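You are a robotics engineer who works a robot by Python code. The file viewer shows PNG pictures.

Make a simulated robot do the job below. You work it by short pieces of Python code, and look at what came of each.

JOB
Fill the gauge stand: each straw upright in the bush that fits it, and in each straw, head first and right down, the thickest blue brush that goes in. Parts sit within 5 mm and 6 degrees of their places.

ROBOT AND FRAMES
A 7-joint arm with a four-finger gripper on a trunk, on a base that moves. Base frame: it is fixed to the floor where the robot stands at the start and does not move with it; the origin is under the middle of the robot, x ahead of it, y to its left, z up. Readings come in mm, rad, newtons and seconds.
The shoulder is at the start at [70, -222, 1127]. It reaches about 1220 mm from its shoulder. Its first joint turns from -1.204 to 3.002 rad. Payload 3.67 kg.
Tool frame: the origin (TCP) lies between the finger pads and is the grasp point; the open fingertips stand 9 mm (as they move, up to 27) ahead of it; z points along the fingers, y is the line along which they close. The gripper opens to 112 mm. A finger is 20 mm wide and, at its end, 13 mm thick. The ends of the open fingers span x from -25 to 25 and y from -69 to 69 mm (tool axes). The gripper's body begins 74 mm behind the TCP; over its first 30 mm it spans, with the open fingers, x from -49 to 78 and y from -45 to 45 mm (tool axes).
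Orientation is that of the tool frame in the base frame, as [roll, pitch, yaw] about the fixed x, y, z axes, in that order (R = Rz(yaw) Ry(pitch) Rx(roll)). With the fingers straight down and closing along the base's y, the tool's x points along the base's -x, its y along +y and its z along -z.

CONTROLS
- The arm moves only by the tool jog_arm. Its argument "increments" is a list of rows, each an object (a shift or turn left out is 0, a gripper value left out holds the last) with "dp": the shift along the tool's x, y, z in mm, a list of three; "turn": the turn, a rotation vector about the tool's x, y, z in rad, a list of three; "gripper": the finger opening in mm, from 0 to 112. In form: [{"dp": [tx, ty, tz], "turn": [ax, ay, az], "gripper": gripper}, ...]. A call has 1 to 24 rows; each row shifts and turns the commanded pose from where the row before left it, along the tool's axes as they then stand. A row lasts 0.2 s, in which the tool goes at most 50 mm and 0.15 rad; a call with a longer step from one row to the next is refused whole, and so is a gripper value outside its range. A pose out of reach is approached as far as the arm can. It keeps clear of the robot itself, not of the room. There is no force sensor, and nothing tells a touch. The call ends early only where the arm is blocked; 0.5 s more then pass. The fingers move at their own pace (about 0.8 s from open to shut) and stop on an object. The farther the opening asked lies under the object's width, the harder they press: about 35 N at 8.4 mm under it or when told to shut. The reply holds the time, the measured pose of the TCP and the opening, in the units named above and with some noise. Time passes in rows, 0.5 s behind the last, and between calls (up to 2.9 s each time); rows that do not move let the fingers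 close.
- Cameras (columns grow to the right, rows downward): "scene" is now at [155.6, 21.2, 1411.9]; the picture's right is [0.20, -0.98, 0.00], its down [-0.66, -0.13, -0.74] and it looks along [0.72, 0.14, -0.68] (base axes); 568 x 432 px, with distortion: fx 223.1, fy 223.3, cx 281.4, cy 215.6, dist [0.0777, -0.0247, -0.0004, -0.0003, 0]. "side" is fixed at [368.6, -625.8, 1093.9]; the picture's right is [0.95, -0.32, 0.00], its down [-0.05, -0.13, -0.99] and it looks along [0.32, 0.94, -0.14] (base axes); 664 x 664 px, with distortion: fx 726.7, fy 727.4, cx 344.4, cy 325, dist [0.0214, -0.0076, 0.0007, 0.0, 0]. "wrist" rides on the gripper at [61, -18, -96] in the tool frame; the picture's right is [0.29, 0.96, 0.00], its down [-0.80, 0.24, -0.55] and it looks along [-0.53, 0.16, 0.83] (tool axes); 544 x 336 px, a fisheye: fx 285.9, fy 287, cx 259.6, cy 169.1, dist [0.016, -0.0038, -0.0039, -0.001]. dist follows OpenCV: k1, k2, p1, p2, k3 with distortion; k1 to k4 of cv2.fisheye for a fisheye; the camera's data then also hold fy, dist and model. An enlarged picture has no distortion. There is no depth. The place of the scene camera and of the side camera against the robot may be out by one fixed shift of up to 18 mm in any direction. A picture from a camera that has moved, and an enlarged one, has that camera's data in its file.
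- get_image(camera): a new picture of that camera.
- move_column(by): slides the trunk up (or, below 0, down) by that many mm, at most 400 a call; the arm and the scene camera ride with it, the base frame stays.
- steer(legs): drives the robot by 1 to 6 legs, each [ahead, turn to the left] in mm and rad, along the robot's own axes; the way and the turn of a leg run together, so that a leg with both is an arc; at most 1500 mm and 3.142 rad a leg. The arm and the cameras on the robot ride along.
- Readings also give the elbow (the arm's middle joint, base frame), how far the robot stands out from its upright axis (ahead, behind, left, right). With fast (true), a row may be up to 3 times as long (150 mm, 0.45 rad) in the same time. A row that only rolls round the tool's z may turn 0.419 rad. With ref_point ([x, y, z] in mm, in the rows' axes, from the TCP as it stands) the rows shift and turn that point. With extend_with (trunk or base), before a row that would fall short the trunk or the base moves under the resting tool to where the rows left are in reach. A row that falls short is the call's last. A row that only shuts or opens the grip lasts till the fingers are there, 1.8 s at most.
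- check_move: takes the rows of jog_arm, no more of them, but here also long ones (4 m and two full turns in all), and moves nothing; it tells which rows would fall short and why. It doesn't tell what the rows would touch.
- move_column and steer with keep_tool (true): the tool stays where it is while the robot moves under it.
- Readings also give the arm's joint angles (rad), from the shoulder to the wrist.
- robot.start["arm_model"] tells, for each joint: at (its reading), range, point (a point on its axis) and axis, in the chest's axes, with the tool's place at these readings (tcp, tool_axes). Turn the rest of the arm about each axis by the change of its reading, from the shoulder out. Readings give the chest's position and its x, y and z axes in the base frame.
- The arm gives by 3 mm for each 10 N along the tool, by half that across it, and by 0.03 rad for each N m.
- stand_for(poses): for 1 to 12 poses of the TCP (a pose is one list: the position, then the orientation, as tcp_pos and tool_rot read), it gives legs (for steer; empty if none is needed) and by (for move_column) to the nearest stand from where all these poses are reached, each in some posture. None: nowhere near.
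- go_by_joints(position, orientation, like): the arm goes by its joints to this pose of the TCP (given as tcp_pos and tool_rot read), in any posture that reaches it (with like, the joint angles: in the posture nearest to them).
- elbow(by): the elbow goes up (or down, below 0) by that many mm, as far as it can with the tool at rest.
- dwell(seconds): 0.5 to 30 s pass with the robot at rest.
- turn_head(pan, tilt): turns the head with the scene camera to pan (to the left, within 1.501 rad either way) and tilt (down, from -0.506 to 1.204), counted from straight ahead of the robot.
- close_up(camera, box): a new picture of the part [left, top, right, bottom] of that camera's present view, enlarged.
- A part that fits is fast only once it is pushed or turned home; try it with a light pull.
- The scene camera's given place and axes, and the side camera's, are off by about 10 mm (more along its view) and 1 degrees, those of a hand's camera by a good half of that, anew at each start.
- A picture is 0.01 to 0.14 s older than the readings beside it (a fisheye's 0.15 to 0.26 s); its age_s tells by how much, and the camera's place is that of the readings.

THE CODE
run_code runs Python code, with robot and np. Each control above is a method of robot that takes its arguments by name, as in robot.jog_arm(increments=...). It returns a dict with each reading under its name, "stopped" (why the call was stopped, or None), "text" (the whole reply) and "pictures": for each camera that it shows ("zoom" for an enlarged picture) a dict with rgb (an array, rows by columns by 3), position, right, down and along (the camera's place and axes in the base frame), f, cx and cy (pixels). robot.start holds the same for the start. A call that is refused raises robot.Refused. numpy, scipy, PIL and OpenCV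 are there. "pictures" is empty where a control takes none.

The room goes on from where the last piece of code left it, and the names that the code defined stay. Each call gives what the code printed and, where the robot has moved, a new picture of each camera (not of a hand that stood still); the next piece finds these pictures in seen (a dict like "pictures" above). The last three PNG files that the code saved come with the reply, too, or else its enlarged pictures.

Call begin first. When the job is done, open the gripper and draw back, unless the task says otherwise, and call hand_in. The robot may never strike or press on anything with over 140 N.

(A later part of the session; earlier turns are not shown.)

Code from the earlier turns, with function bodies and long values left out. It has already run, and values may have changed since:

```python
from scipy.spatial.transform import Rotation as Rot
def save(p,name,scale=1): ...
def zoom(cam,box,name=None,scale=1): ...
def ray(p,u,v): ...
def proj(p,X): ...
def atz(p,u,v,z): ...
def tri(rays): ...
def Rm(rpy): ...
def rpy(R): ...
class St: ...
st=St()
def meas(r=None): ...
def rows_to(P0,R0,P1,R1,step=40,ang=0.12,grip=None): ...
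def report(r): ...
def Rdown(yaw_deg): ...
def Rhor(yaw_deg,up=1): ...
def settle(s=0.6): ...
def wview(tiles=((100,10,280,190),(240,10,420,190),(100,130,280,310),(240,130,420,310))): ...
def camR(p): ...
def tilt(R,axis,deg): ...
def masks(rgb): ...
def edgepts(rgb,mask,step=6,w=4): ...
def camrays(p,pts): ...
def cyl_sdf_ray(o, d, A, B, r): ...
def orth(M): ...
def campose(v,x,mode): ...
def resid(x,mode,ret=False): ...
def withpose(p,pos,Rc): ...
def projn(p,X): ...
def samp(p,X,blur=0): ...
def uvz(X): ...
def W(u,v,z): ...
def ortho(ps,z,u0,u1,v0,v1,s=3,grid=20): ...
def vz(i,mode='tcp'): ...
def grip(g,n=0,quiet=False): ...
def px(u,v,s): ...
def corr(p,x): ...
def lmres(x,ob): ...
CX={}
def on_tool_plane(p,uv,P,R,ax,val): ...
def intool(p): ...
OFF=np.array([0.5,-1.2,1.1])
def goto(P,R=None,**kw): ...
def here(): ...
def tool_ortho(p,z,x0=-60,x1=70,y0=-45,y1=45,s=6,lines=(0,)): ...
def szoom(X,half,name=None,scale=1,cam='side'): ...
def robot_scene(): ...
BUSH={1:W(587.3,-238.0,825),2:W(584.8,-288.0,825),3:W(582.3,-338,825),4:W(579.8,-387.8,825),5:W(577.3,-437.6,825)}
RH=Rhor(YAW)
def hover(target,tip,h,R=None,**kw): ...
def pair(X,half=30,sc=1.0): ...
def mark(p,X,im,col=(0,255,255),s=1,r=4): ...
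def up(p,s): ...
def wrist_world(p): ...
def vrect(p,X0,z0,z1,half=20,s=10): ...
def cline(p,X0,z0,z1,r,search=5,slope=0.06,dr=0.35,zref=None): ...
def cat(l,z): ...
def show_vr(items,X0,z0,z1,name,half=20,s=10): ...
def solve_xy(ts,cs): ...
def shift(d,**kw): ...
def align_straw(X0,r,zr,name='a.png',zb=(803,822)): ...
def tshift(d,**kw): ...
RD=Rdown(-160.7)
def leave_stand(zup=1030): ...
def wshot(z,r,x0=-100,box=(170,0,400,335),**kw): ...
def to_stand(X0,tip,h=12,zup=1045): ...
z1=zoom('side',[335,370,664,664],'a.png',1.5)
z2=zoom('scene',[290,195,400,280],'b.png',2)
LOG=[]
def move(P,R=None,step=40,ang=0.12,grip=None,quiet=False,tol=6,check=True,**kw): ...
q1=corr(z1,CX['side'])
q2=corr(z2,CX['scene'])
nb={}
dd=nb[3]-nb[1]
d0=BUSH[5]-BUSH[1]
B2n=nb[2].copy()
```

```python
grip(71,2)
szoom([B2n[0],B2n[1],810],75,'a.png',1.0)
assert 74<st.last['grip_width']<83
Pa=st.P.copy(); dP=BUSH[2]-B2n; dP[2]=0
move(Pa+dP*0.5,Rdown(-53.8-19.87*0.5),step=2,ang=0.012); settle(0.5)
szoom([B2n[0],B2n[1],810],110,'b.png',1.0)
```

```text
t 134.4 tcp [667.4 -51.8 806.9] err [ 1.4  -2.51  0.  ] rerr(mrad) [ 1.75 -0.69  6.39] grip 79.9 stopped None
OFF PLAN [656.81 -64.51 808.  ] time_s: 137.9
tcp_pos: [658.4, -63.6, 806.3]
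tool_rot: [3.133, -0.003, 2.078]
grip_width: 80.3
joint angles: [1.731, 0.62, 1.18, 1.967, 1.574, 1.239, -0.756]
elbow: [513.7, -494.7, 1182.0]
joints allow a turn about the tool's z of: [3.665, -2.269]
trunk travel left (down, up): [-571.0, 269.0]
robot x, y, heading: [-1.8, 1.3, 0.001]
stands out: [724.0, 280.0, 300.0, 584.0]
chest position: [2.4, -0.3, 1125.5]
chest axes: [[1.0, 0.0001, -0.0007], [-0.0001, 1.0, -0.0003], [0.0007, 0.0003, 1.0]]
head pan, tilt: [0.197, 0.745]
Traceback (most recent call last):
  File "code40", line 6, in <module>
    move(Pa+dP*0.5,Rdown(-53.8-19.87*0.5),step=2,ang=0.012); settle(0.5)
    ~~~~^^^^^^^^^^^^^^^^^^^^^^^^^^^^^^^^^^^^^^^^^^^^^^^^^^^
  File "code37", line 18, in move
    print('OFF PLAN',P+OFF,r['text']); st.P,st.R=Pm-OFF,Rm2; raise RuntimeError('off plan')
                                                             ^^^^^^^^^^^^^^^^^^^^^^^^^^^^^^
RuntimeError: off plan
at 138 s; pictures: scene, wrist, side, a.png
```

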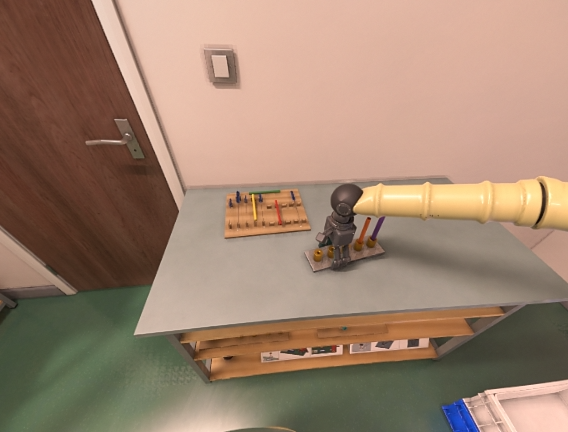

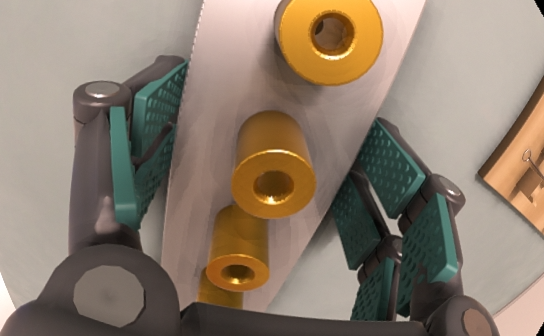

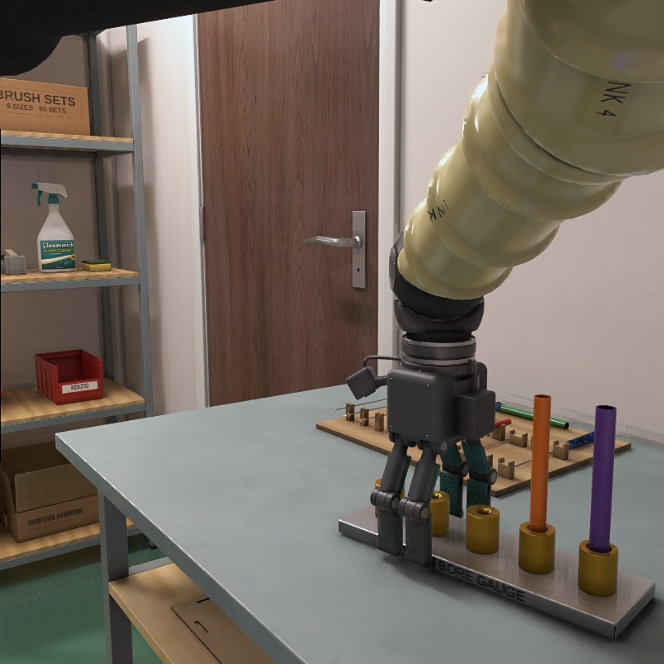

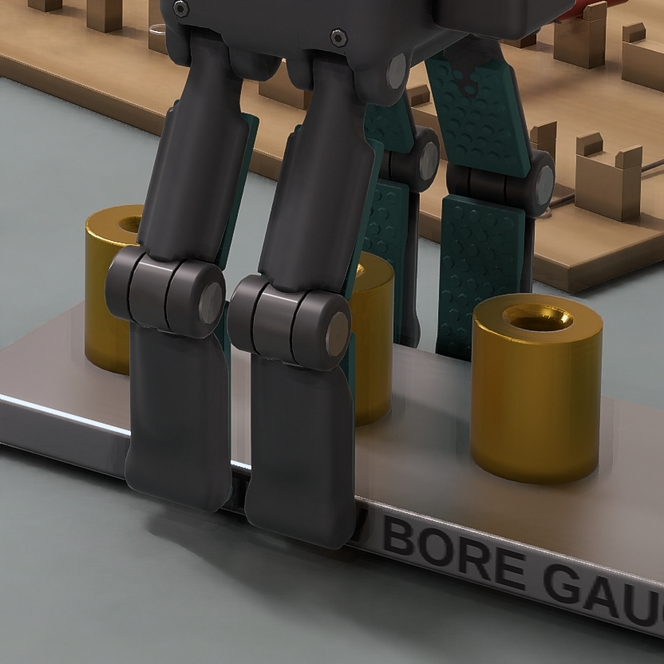

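```python
st.P=Pa+dP*0.5; st.R=Rdown(-53.8-19.87*0.5)
def rawmove(P,R,step,ang):
    rows=rows_to(st.P,st.R,np.array(P),R,step,ang); assert len(rows)<=24
    assert 'every row is in reach' in robot.check_move(increments=rows)['text']
    r=robot.jog_arm(increments=rows); st.last=r; st.P=np.array(P); st.R=R; report(r); return r
rawmove(Pa+dP,Rdown(-53.8-19.87-2.0),2,0.012); settle(0.5)
print(st.last['tool_rot'], np.degrees(st.last['tool_rot'][2])-180)
z1=zoom('side',[335,370,664,664])
im=up(z1,1.5); q=corr(z1,CX['side'])
for i in BUSH: mark(q,BUSH[i],im,s=1.5,r=8)
save(im,'a.png')
```

```text
t 141.7 tcp [649.1 -76.8 807.7] err [2.48 0.53 0.8 ] rerr(mrad) [ 8.95 -2.24 52.08] grip 80.3 stopped None
[3.137, -0.006, 1.865] -73.14337120810147
at 142 s; pictures: scene, wrist, side, a.png
```

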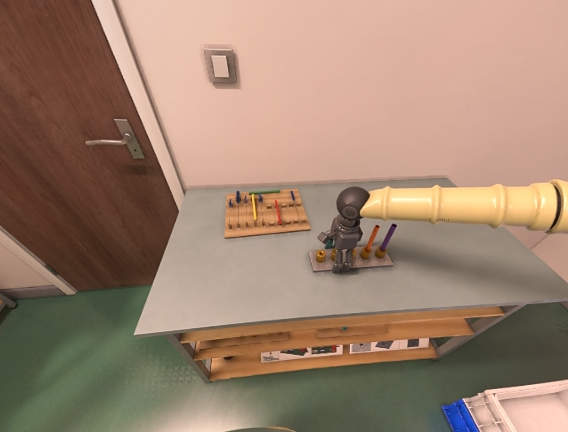

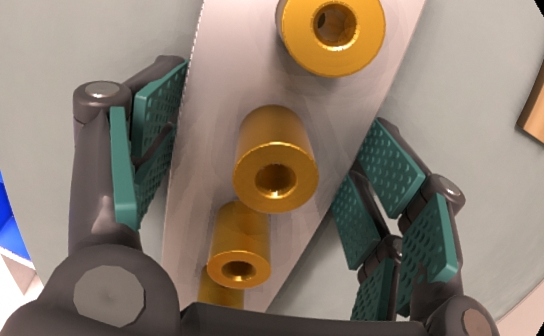

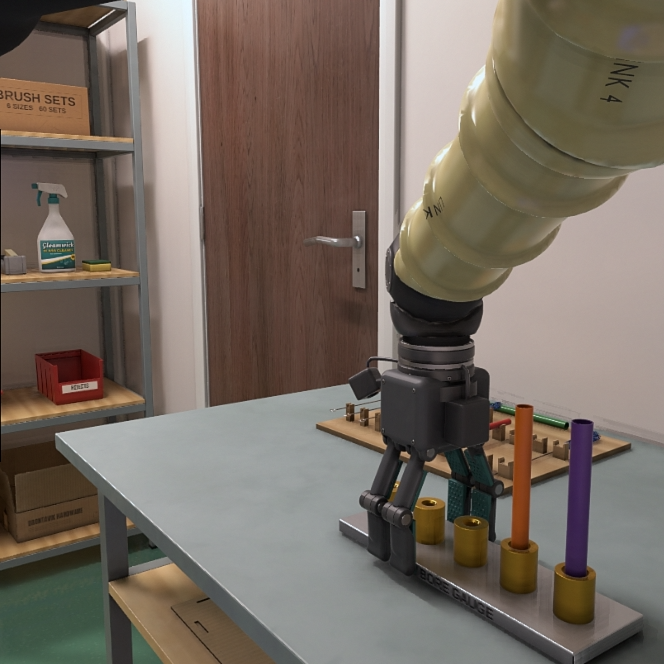

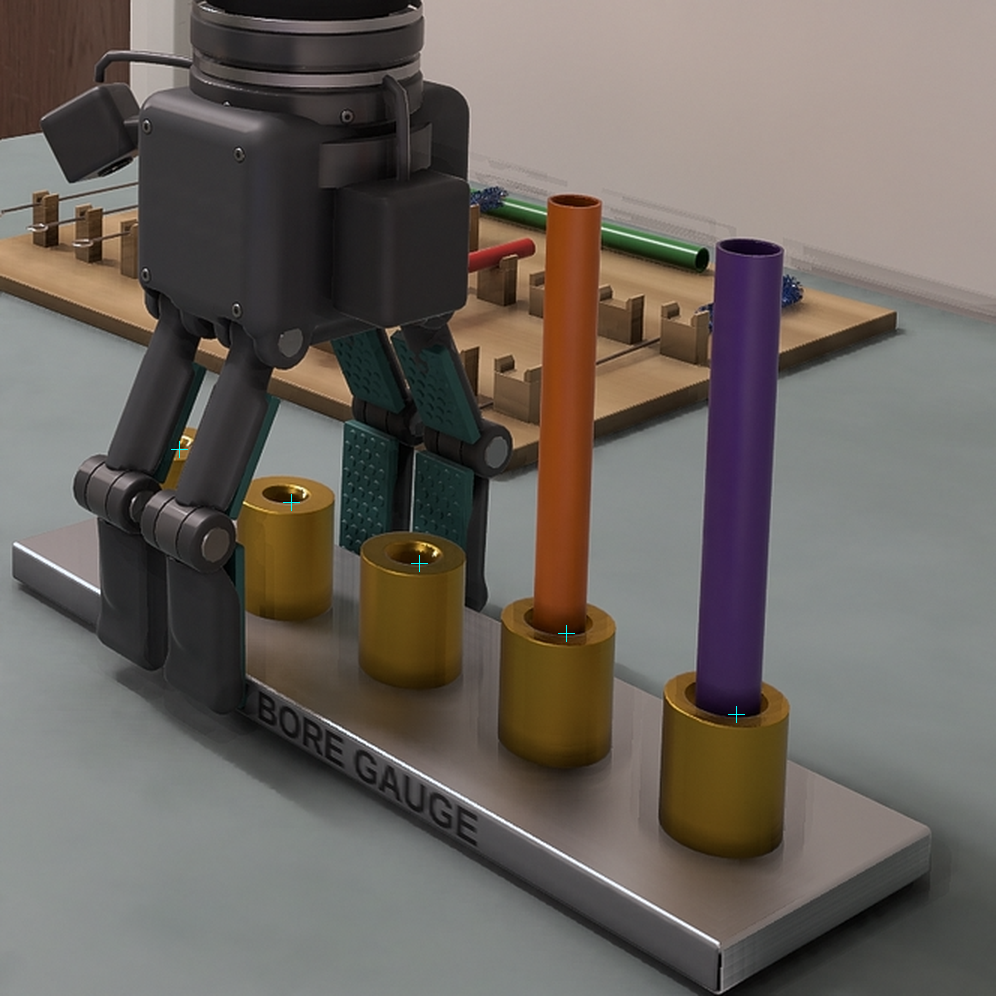

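```python
e=[atz(q,*px(*uv,1.5),825)-BUSH[i] for i,uv in ((2,(288,494)),(3,(414,553)))]; print(uvz(np.array(e)))
e=np.mean(e,0); e[2]=0
rawmove(st.P-e*1.3,Rdown(-73.6),1.5,0.012); settle(0.5)
grip(100,2)
goto(here()+[0,0,40],step=10)
goto(here()+[0,0,150],step=30)
settle(0.5)
z1=zoom('side',[335,370,664,664],'a.png',1.5)
z2=zoom('scene',[300,205,410,290],'b.png',2)
wv=wview()
```

```text
[[3.63 4.87 0.  ]
 [3.8  5.26 0.  ]]
t 143.7 tcp [648.2 -82.2 807.7] err [3.96 2.94 0.8 ] rerr(mrad) [ 9.84 -4.99  7.94] grip 80.1 stopped None
t 145.2 tcp [647.  -88.  807.4] err [ 2.76 -2.86  0.5 ] rerr(mrad) [ 0.06 -3.73  1.97] grip 100.2 stopped None
t 146.3 tcp [646.3 -87.1 846.5] err [ 2.06 -1.96 -0.4 ] rerr(mrad) [ 2.54 -5.08  1.97] grip 100.2 stopped None
t 147.7 tcp [645.6 -89.  998.7] err [ 1.36 -3.86  1.8 ] rerr(mrad) [ 2.54 -5.08  1.97] grip 100.2 stopped None
view 14 took 8.7
at 149 s; pictures: scene, wrist, side, a.png, b.png
```

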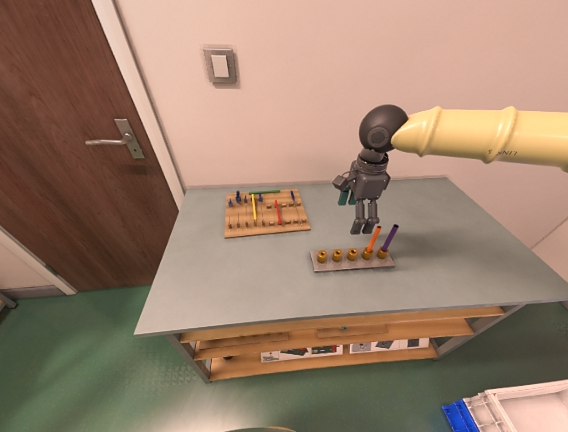

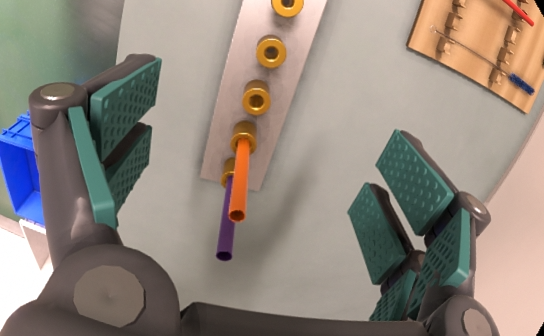

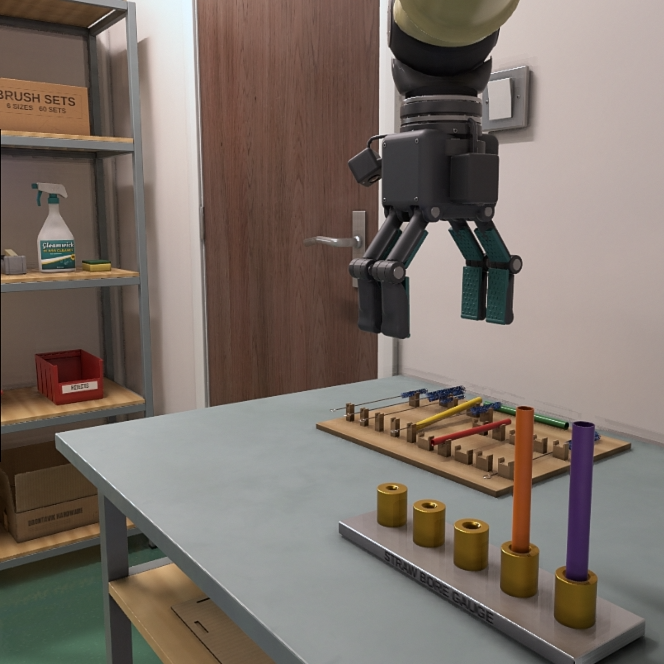

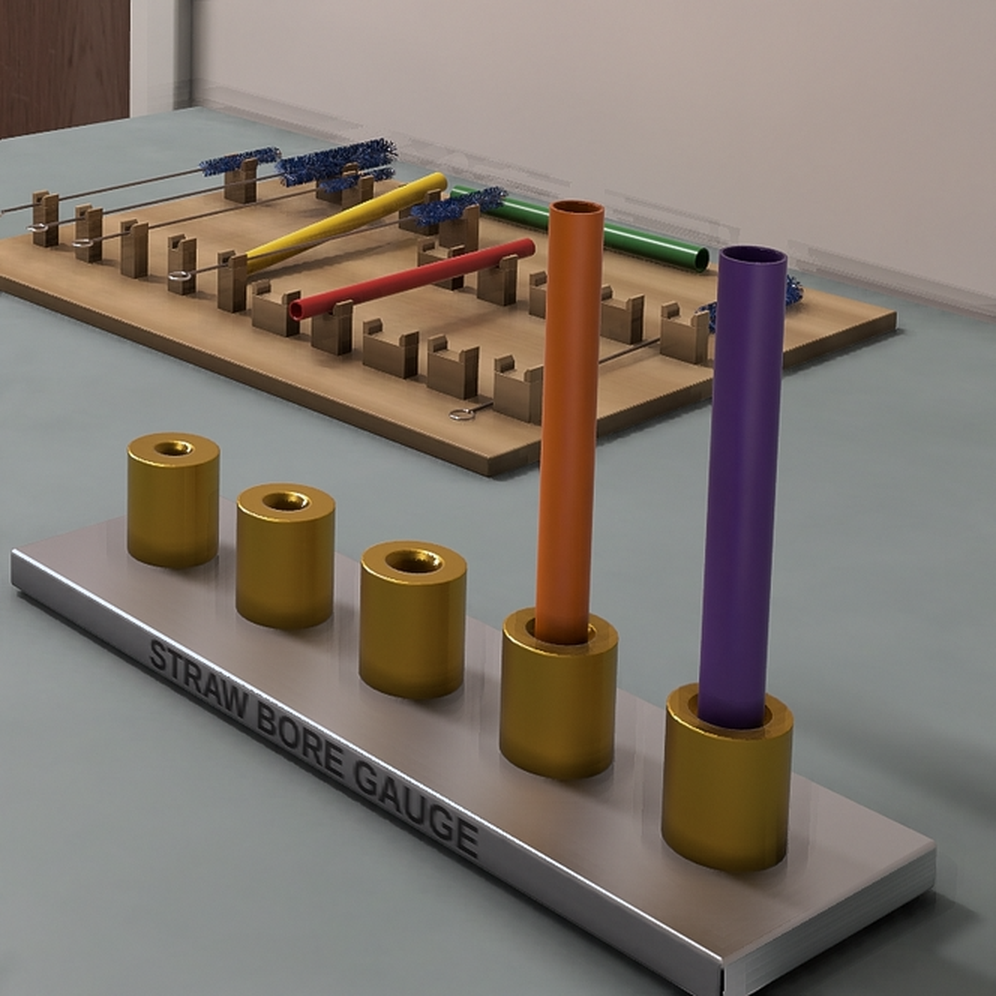

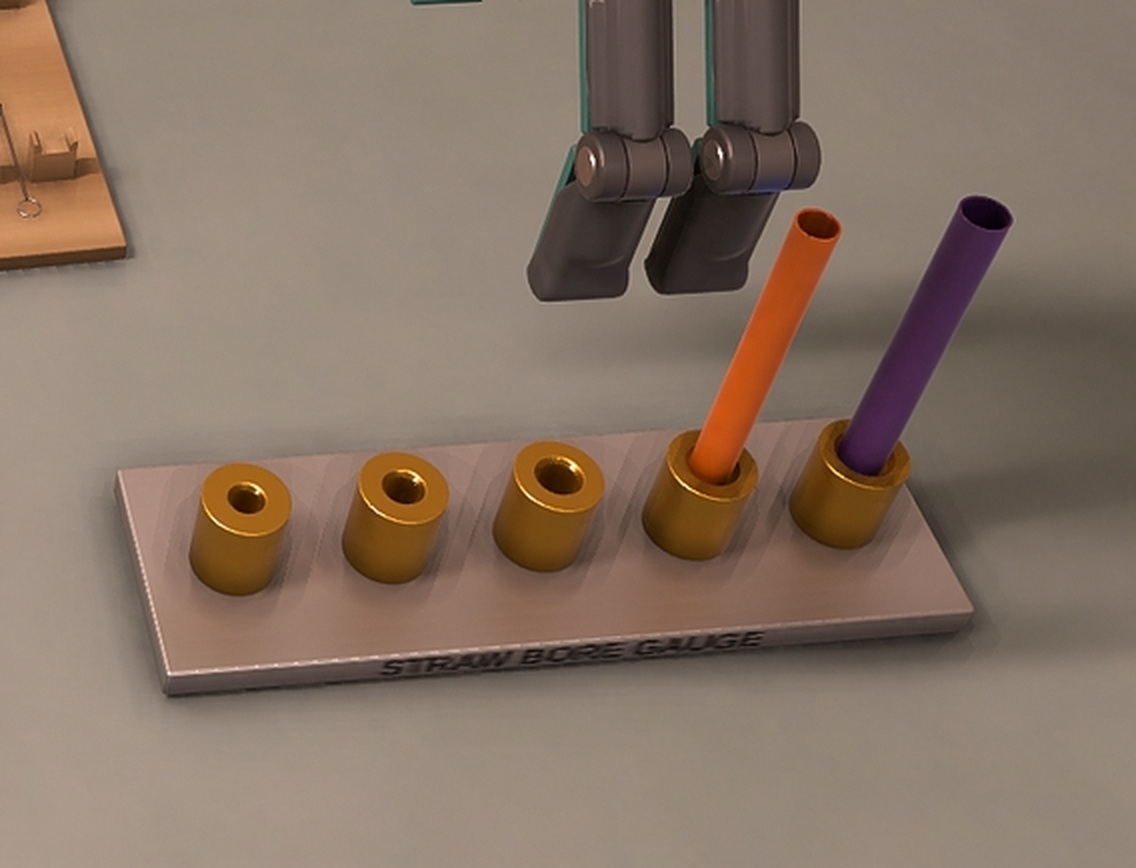

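```python
BUSH0={k:v.copy() for k,v in BUSH.items()}
q1=corr(z1,CX['side']);q2=corr(z2,CX['scene'])
nb={}
for i,(s_,c_) in enumerate(zip([(174,449),(286,501),(414,561)],[(246,497),(403,487),(559,475)]),1):
    X,e=tri([ray(q1,*px(*s_,1.5)),ray(q2,*px(*c_,2))]); nb[i]=X; print(i,uvz(X),e,'moved',uvz(X-BUSH[i]))
dm=np.mean([nb[i]-BUSH[i] for i in nb],0); dm[2]=0
for i in BUSH: BUSH[i]=BUSH0[i]+dm
goto(W(760,-200,1010),Rdown(-120),grip=18,quiet=True)
goto(W(835,-123.8,940),RD,quiet=True)
goto(W(835.5,-123.8,855),step=25); settle()
save(wshot(855-809,3.8),'a.png')
for Rg in (Rdown(109.3),Rdown(-70.7)):
    rows=rows_to(st.P,st.R,W(835,-123.8,900),st.R,step=100)+rows_to(W(835,-123.8,900),st.R,W(971,-100,900),Rg,step=100,ang=0.4)+rows_to(W(971,-100,900),Rg,W(971,-100,817),Rg,step=100)
    print(robot.check_move(increments=rows)['text'])
```

```text
1 [ 587.   -236.54  824.78] [0.23, 0.23] moved [-0.3   1.46 -0.22]
2 [ 584.45 -286.4   824.99] [0.03, 0.03] moved [-0.35  1.6  -0.01]
3 [ 582.2  -336.47  825.25] [0.2, 0.2] moved [-0.1   1.53  0.25]
t 154.0 tcp [829.2 157.9 855.3] err [ 0.24 -2.6   1.4 ] rerr(mrad) [-0.44  3.03  5.15] grip 17.4 stopped None
every row is in reach
every row is in reach
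at 155 s; pictures: scene, wrist, side, a.png
```

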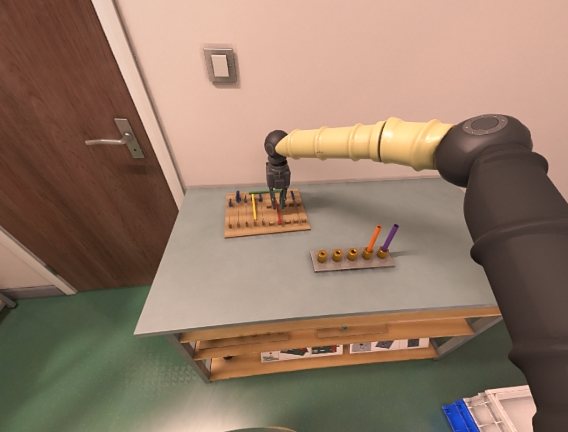

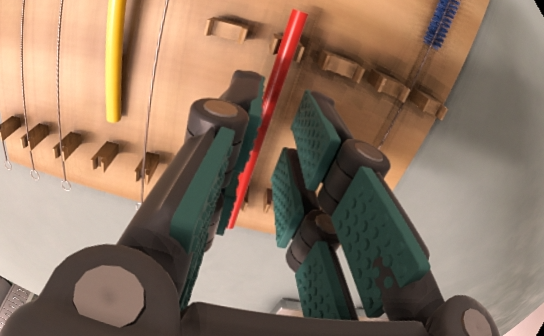

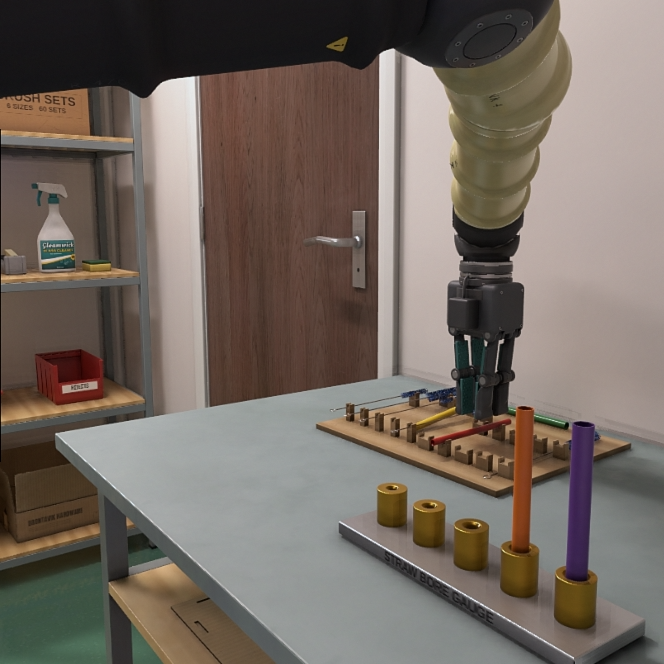

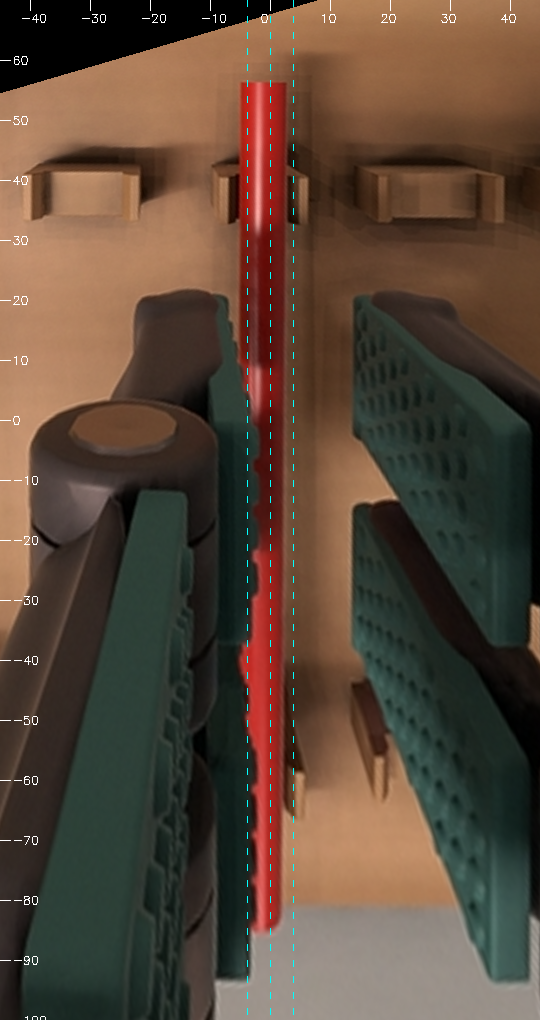

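```python
OFF=np.array([0.9,-2.3,1.0])
goto(W(835.5,-123.8,836),step=15,quiet=True)
goto(W(835.5,-123.8,822),step=6); settle(0.5)
w1=wshot(13.5,3.8)
grip(3.5,2)
goto(W(835.5,-123.8,850),step=10,quiet=True)
goto(W(835.5,-123.8,960),step=30)
w2=wshot(13.5,3.8)
save(np.hstack([w1,w2]),'b.png')
assert st.last['grip_width']>6
def to_stand(X0,tip,h=12,zup=1040):
    P=np.array(X0)+[0,0,h]-RH@np.array(tip,float)
    goto(W(730,-230,zup),tilt(RH,'y',-45),quiet=True)
    goto([P[0],P[1],max(zup,P[2]+30)],RH,quiet=True)
    goto(P+[0,0,25],RH,step=30,quiet=True)
    goto(P,RH,step=10)
X0=BUSH[1]; tip=np.array([-86,0,13.5])
to_stand(X0,tip,h=8)
d,k=align_straw(X0,3.8,(839,860))
print(st.last['joint angles'])
```

```text
t 156.3 tcp [829.4 159.9 820.4] err [ 0.84 -1.7  -0.6 ] rerr(mrad) [-0.44  3.03  5.15] grip 18.1 stopped None
t 158.6 tcp [829.5 159.7 822.4] err [ 0.94 -1.9   1.4 ] rerr(mrad) [1.45 3.69 5.15] grip 7.5 stopped None
t 160.9 tcp [827.6 159.1 958.9] err [-0.96 -2.5  -0.1 ] rerr(mrad) [1.5  0.53 4.15] grip 7.5 stopped None
would fall short: row 7 (row 7: joint 4 at its end (1 is at the shoulder); short by 13.0 mm and 0.052 rad; the last pose is in reach with the trunk moved by 50.0 mm; with extend_with the robot looks for a place from which the rows are in reach)
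Traceback (most recent call last):
  File "code44", line 19, in <module>
    to_stand(X0,tip,h=8)
    ~~~~~~~~^^^^^^^^^^^^
  File "code44", line 15, in to_stand
    goto([P[0],P[1],max(zup,P[2]+30)],RH,quiet=True)
    ~~~~^^^^^^^^^^^^^^^^^^^^^^^^^^^^^^^^^^^^^^^^^^^^
  File "code20", line 14, in goto
    def goto(P,R=None,**kw): return move(np.array(P)-OFF,R,**kw)
                                    ~~~~^^^^^^^^^^^^^^^^^^^^^^^^
  File "code37", line 11, in move
    if 'every row is in reach' not in t: print(t); raise RuntimeError('not in reach')
                                                   ^^^^^^^^^^^^^^^^^^^^^^^^^^^^^^^^^^
RuntimeError: not in reach
at 163 s; pictures: scene, wrist, side, b.png
```

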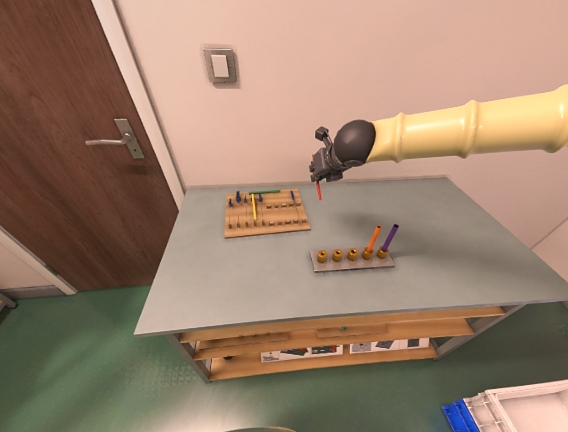

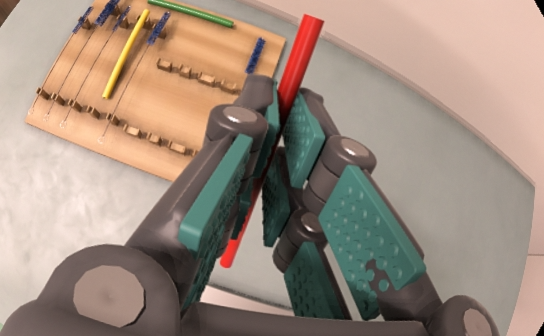

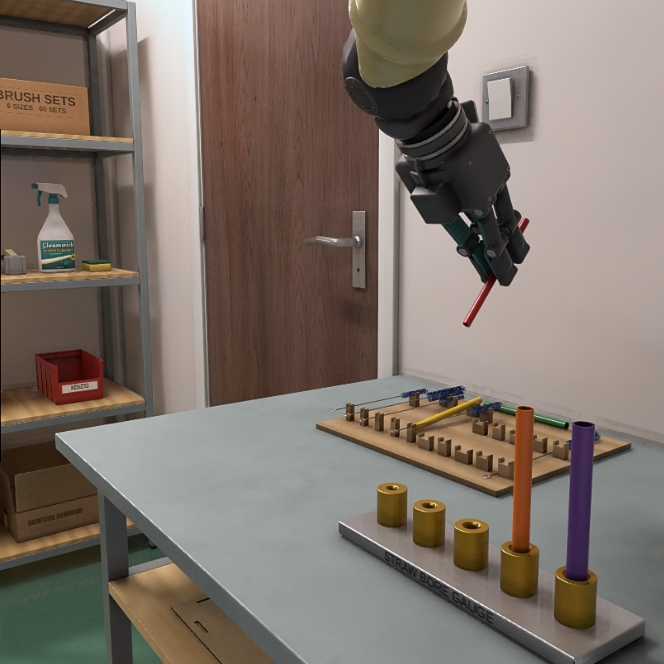

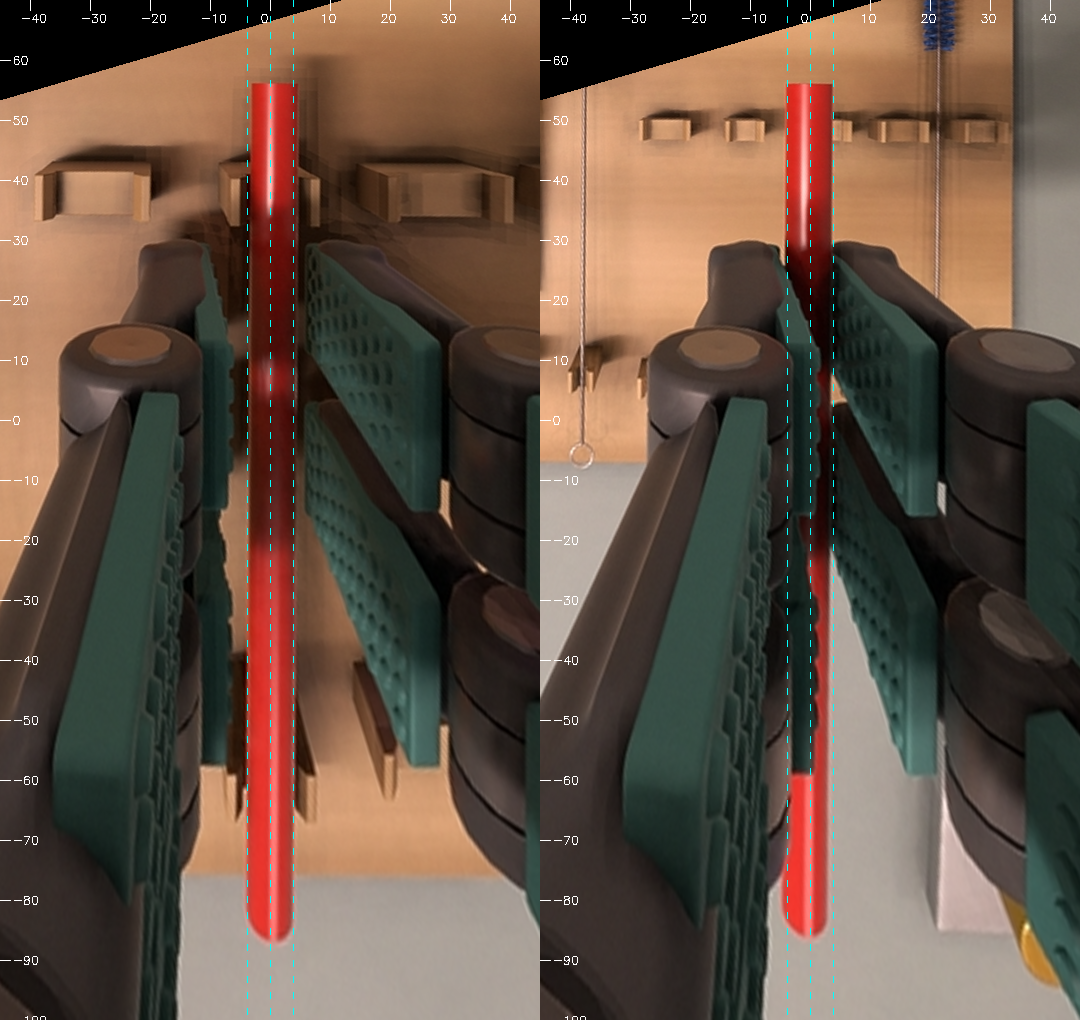

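```python
P=X0+[0,0,8]-RH@tip
goto(P+[40,15,45],RH)
goto(P+[0,0,20],RH,step=20,quiet=True)
goto(P,RH,step=10)
d,k=align_straw(X0,3.8,(839,860))
print(st.last['joint angles'],st.last['elbow'])
```

```text
t 164.6 tcp [659.5 -22.6 963.1] err [ 0.42 -5.04  0.1 ] rerr(mrad) [ 3.03 -2.29  3.26] grip 7.5 stopped None
t 166.4 tcp [622.5 -37.1 918.7] err [ 3.42 -4.54  0.7 ] rerr(mrad) [ 0.45 -0.66  1.26] grip 7.5 stopped None
straw -4.42 lean -0.054 r 4.15 bush 3.44 13.85
straw -0.14 lean 0.0 r 3.65 bush 0.47 13.85
offset [-7.73  1.47  0.  ] lean mrad [-55.93   6.21   0.  ]
[1.513, 0.824, 1.059, 2.435, -0.567, 1.274, 1.904] [445.1, -580.7, 1084.0]
at 167 s; pictures: scene, wrist, side, a.png
```

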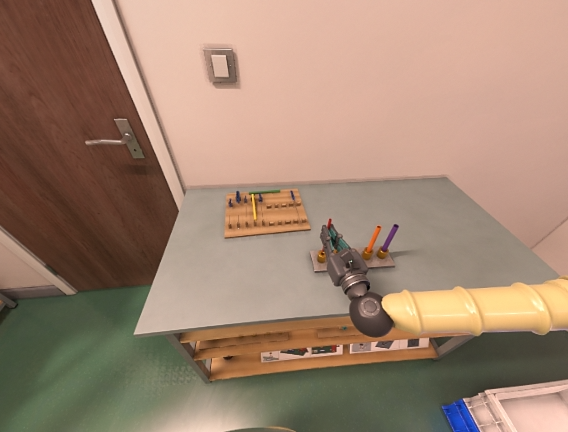

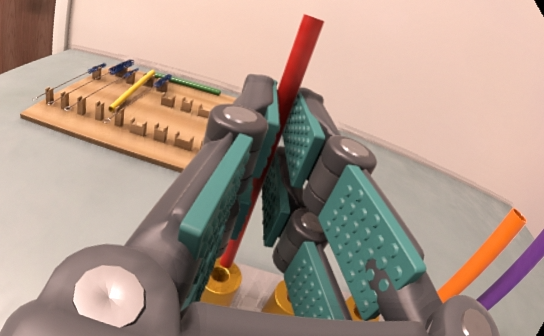

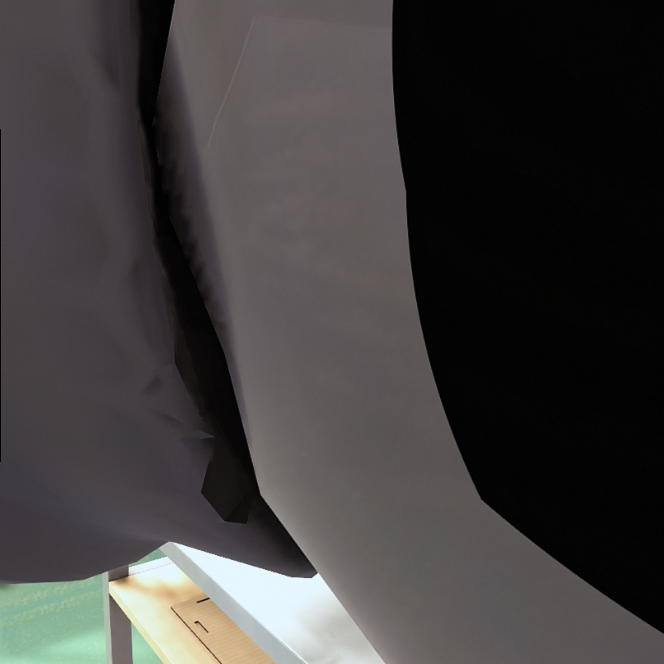

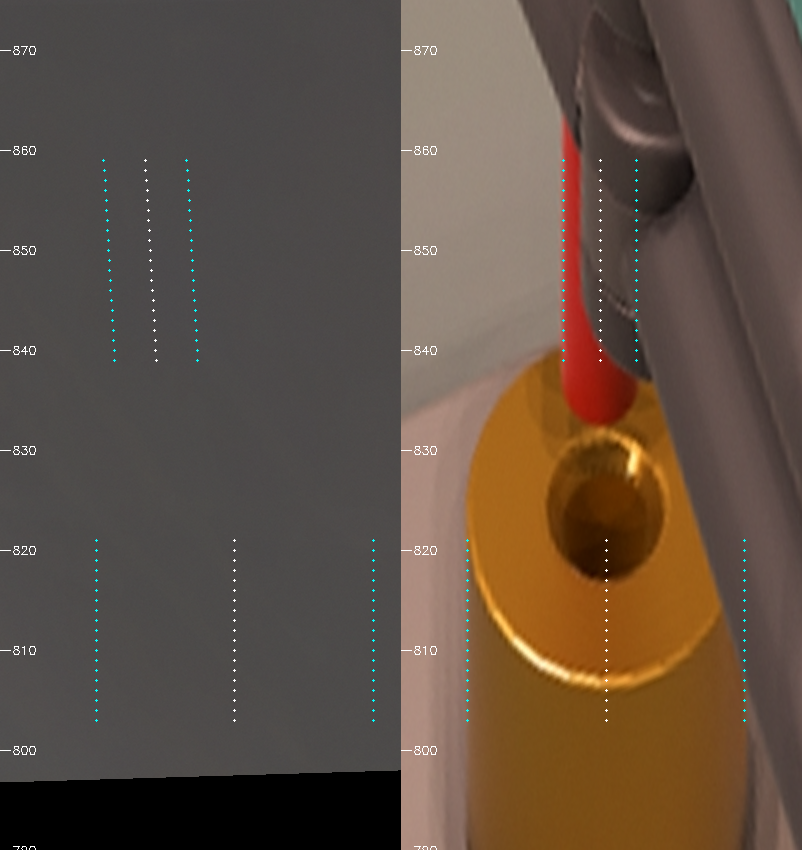

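```python
shift([0,0,12],step=10,quiet=True)
RH=Rhor(37)
hover(X0,tip,20,step=10,ang=0.06)
print(st.last['joint angles'],st.last['elbow'])
r=robot.elbow(by=200); st.last=r; print(r['text'])
```

```text
t 169.0 tcp [622.1 -39.9 930.1] err [ 1.57 -4.92  0.1 ] rerr(mrad) [ 4.18 -2.35 -0.18] grip 7.5 stopped None
[1.576, 0.927, 1.033, 2.416, -0.674, 0.963, 2.002] [408.6, -617.7, 1107.3]
time_s: 171.2
tcp_pos: [621.9, -38.9, 930.9]
tool_rot: [-0.492, -1.57, -2.001]
grip_width: 7.5
joint angles: [2.059, 0.524, 0.44, 2.417, -0.712, 1.328, 2.484]
elbow: [490.3, -467.8, 1310.2]
trunk travel left (down, up): [-571.0, 269.0]
robot x, y, heading: [-1.8, 1.3, 0.001]
stands out: [652.0, 280.0, 300.0, 560.0]
chest position: [-0.0, -1.0, 1122.2]
chest axes: [[1.0, -0.0002, -0.0002], [0.0002, 1.0, 0.0009], [0.0002, -0.0009, 1.0]]
head pan, tilt: [0.197, 0.745]
at 171 s; pictures: scene, wrist, side
```

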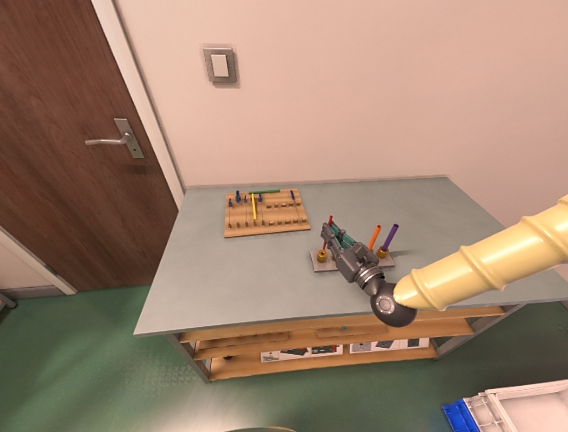

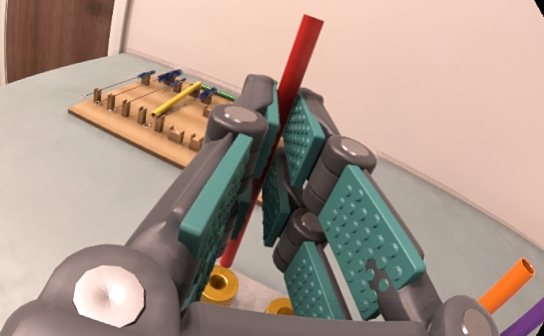

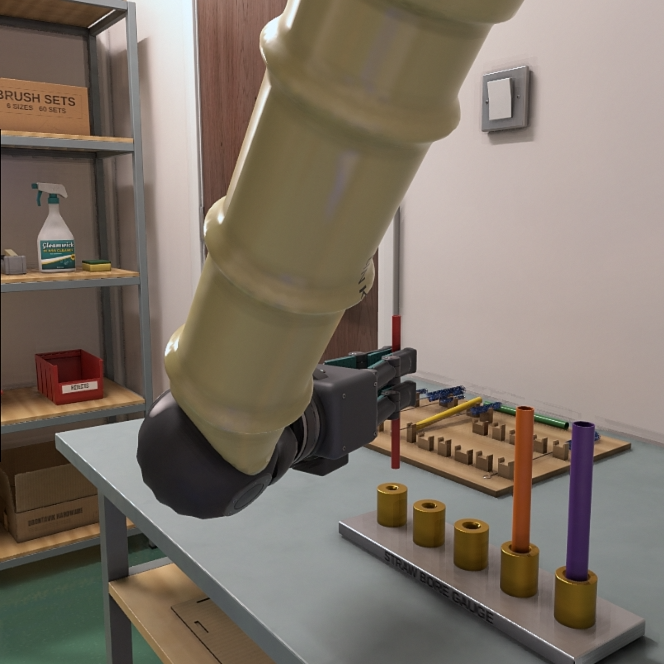

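```python
shift([0,0,-13],step=6)
d,k=align_straw(X0,3.8,(837,858))
```

```text
t 172.1 tcp [622.3 -39.3 917.6] err [ 1.77 -4.32  0.6 ] rerr(mrad) [ 0.62 -0.49  4.82] grip 7.5 stopped None
straw 2.13 lean -0.01 r 3.85 bush -0.25 13.8
straw -0.31 lean 0.01 r 3.8 bush 0.38 13.9
offset [2.78 0.41 0.  ] lean mrad [-14.37  -8.46   0.  ]
at 173 s; pictures: scene, wrist, side, a.png
```

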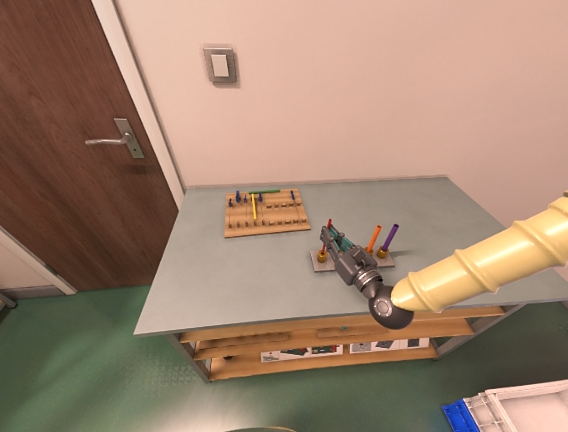

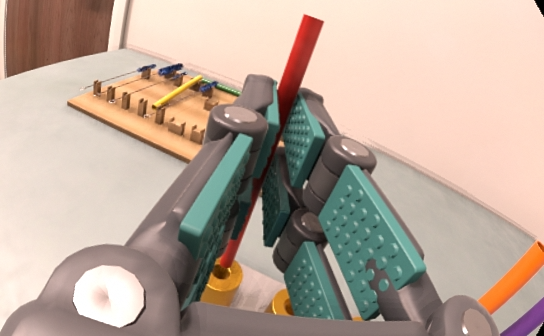

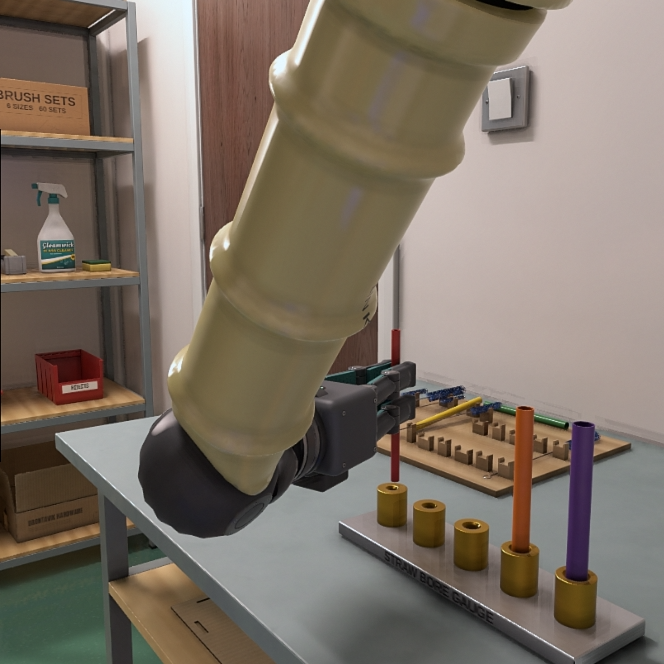

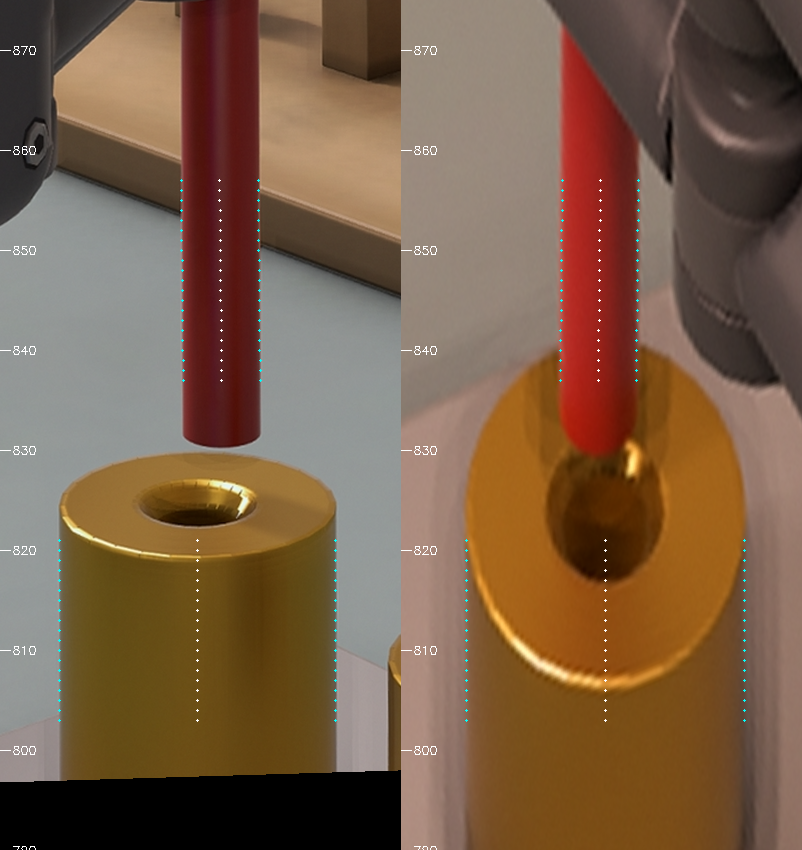

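```python
def adjust(d,k,tip,dz=0,gain=1.0,**kw):
    Rc=Rot.from_rotvec([k[1],-k[0],0]).as_matrix()
    T=st.P+st.R@tip; R=Rc@st.R
    return move(T-gain*np.array([d[0],d[1],0])+[0,0,dz]-R@tip,R,step=kw.pop('step',3),ang=0.01,**kw)
adjust(d,k*0.8,tip,dz=-3)
d,k=align_straw(X0,3.8,(835,856))
if np.linalg.norm(d)<1.2:
    shift([-d[0]*0.6,-d[1]*0.6,-14],step=3); settle(0.5)
    save(wshot(13.5,3.8),'b.png')
```

```text
t 173.3 tcp [618.6 -38.6 914. ] err [-0.14 -3.79 -0.17] rerr(mrad) [ 6.94 -3.68  6.79] grip 7.5 stopped None
straw -0.65 lean 0.0 r 3.85 bush -0.25 13.8
straw -0.43 lean 0.016 r 3.8 bush 0.38 13.85
offset [-0.07  0.87  0.  ] lean mrad [ -6.42 -15.38   0.  ]
t 175.2 tcp [619.8 -39.4 899.7] err [ 1.02 -4.07 -0.47] rerr(mrad) [ 2.31 -0.57  3.81] grip 7.9 stopped None
at 176 s; pictures: scene, wrist, side, a.png, b.png
```

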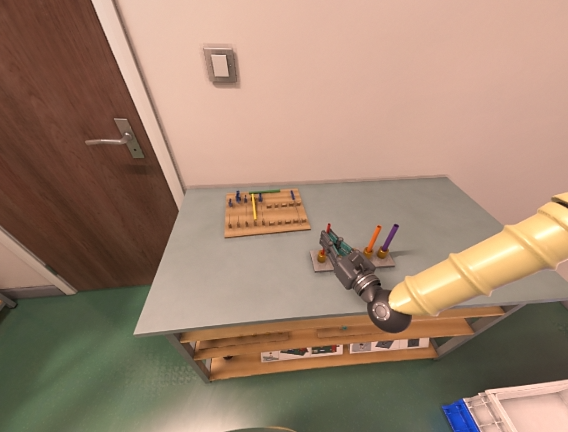

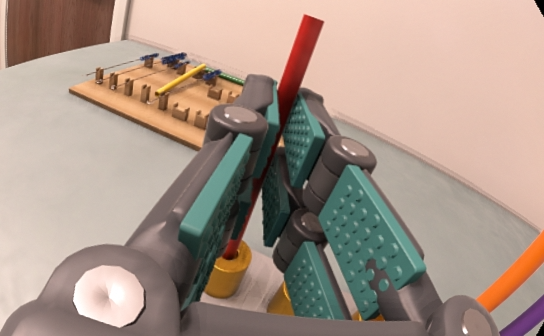

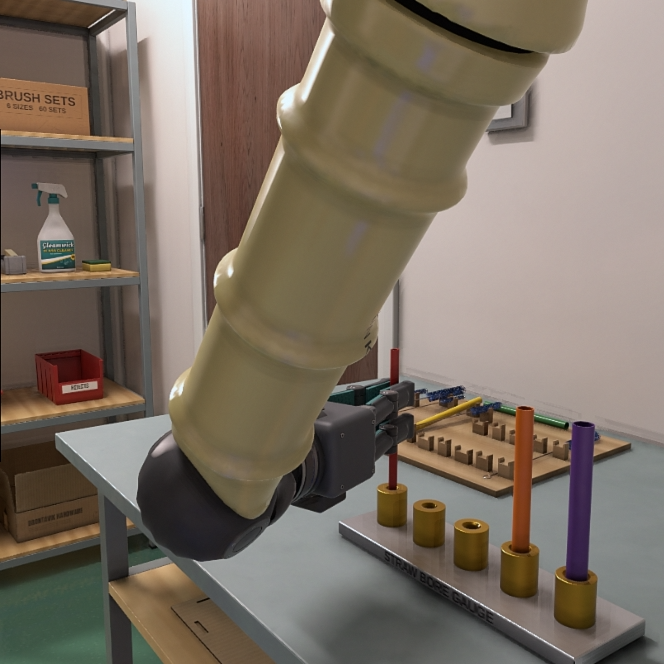

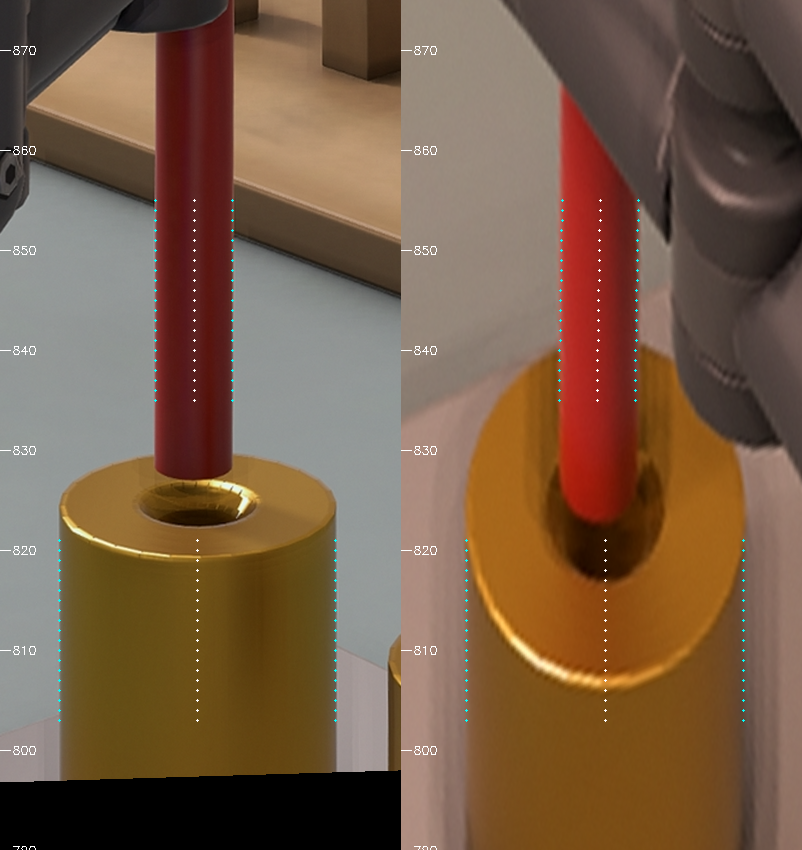

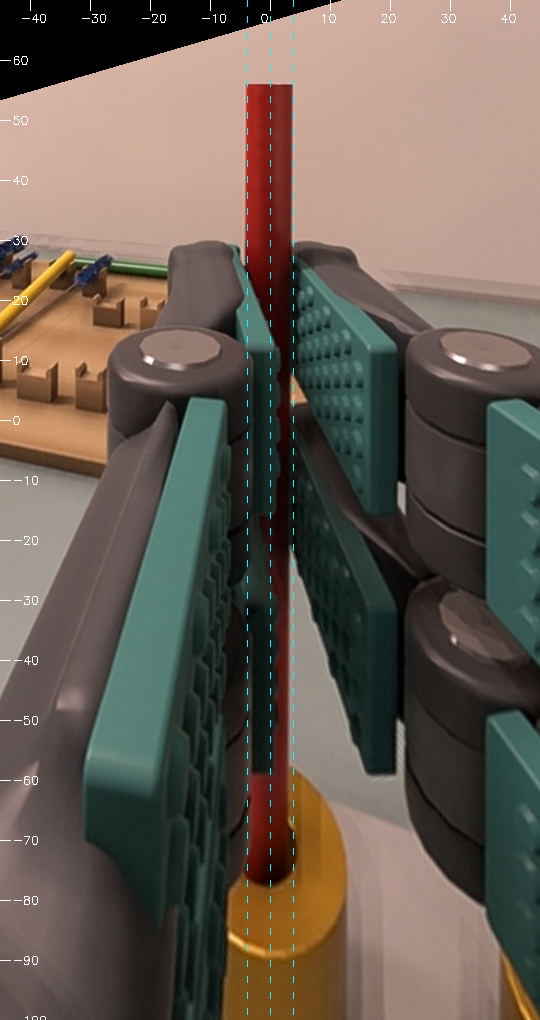

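```python
shift([0,0,-19],step=4); grip(24,3)
s2=szoom(X0+[0,0,100],25); show_vr([(s2,[])],X0,905,945,'b.png')
def leave_up(z1=972,z2=1035):
    p=here(); goto([p[0],p[1],z1],step=20,quiet=True)
    goto([p[0]+15,p[1]+10,z2],tilt(RH,'y',-45))
leave_up()
goto(W(800,-120,1000),RD,grip=40)
goto(W(850,-32,890),RD); v15=wview()
goto(W(870,-75,890),RD); v16=wview()
```

```text
t 177.0 tcp [620.4 -38.1 882.3] err [ 1.62 -2.77  1.13] rerr(mrad) [ 3.54 -0.14  6.8 ] grip 7.9 stopped None
t 178.2 tcp [621.6 -38.5 880.9] err [ 2.82 -3.17 -0.27] rerr(mrad) [ 3.86 -0.06  2.8 ] grip 23.7 stopped None
t 182.2 tcp [ 634.4  -27.6 1034. ] err [ 0.62 -2.27  0.  ] rerr(mrad) [ 1.2  -1.1   4.52] grip 23.7 stopped None
t 185.9 tcp [ 796.   151.7 1001.8] err [ 2.2  -1.76  2.8 ] rerr(mrad) [-1.23  1.69 10.15] grip 40.1 stopped None
t 187.4 tcp [812.9 251.3 890.7] err [ 0.99 -1.74  1.7 ] rerr(mrad) [1.78 2.75 2.15] grip 40.1 stopped None
view 15 took 8.4
t 189.5 tcp [845.8 217.8 890.4] err [ 0.8  -1.26  1.4 ] rerr(mrad) [4.   2.47 2.15] grip 40.1 stopped None
view 16 took 8.5
at 190 s; pictures: scene, wrist, side, b.png
```

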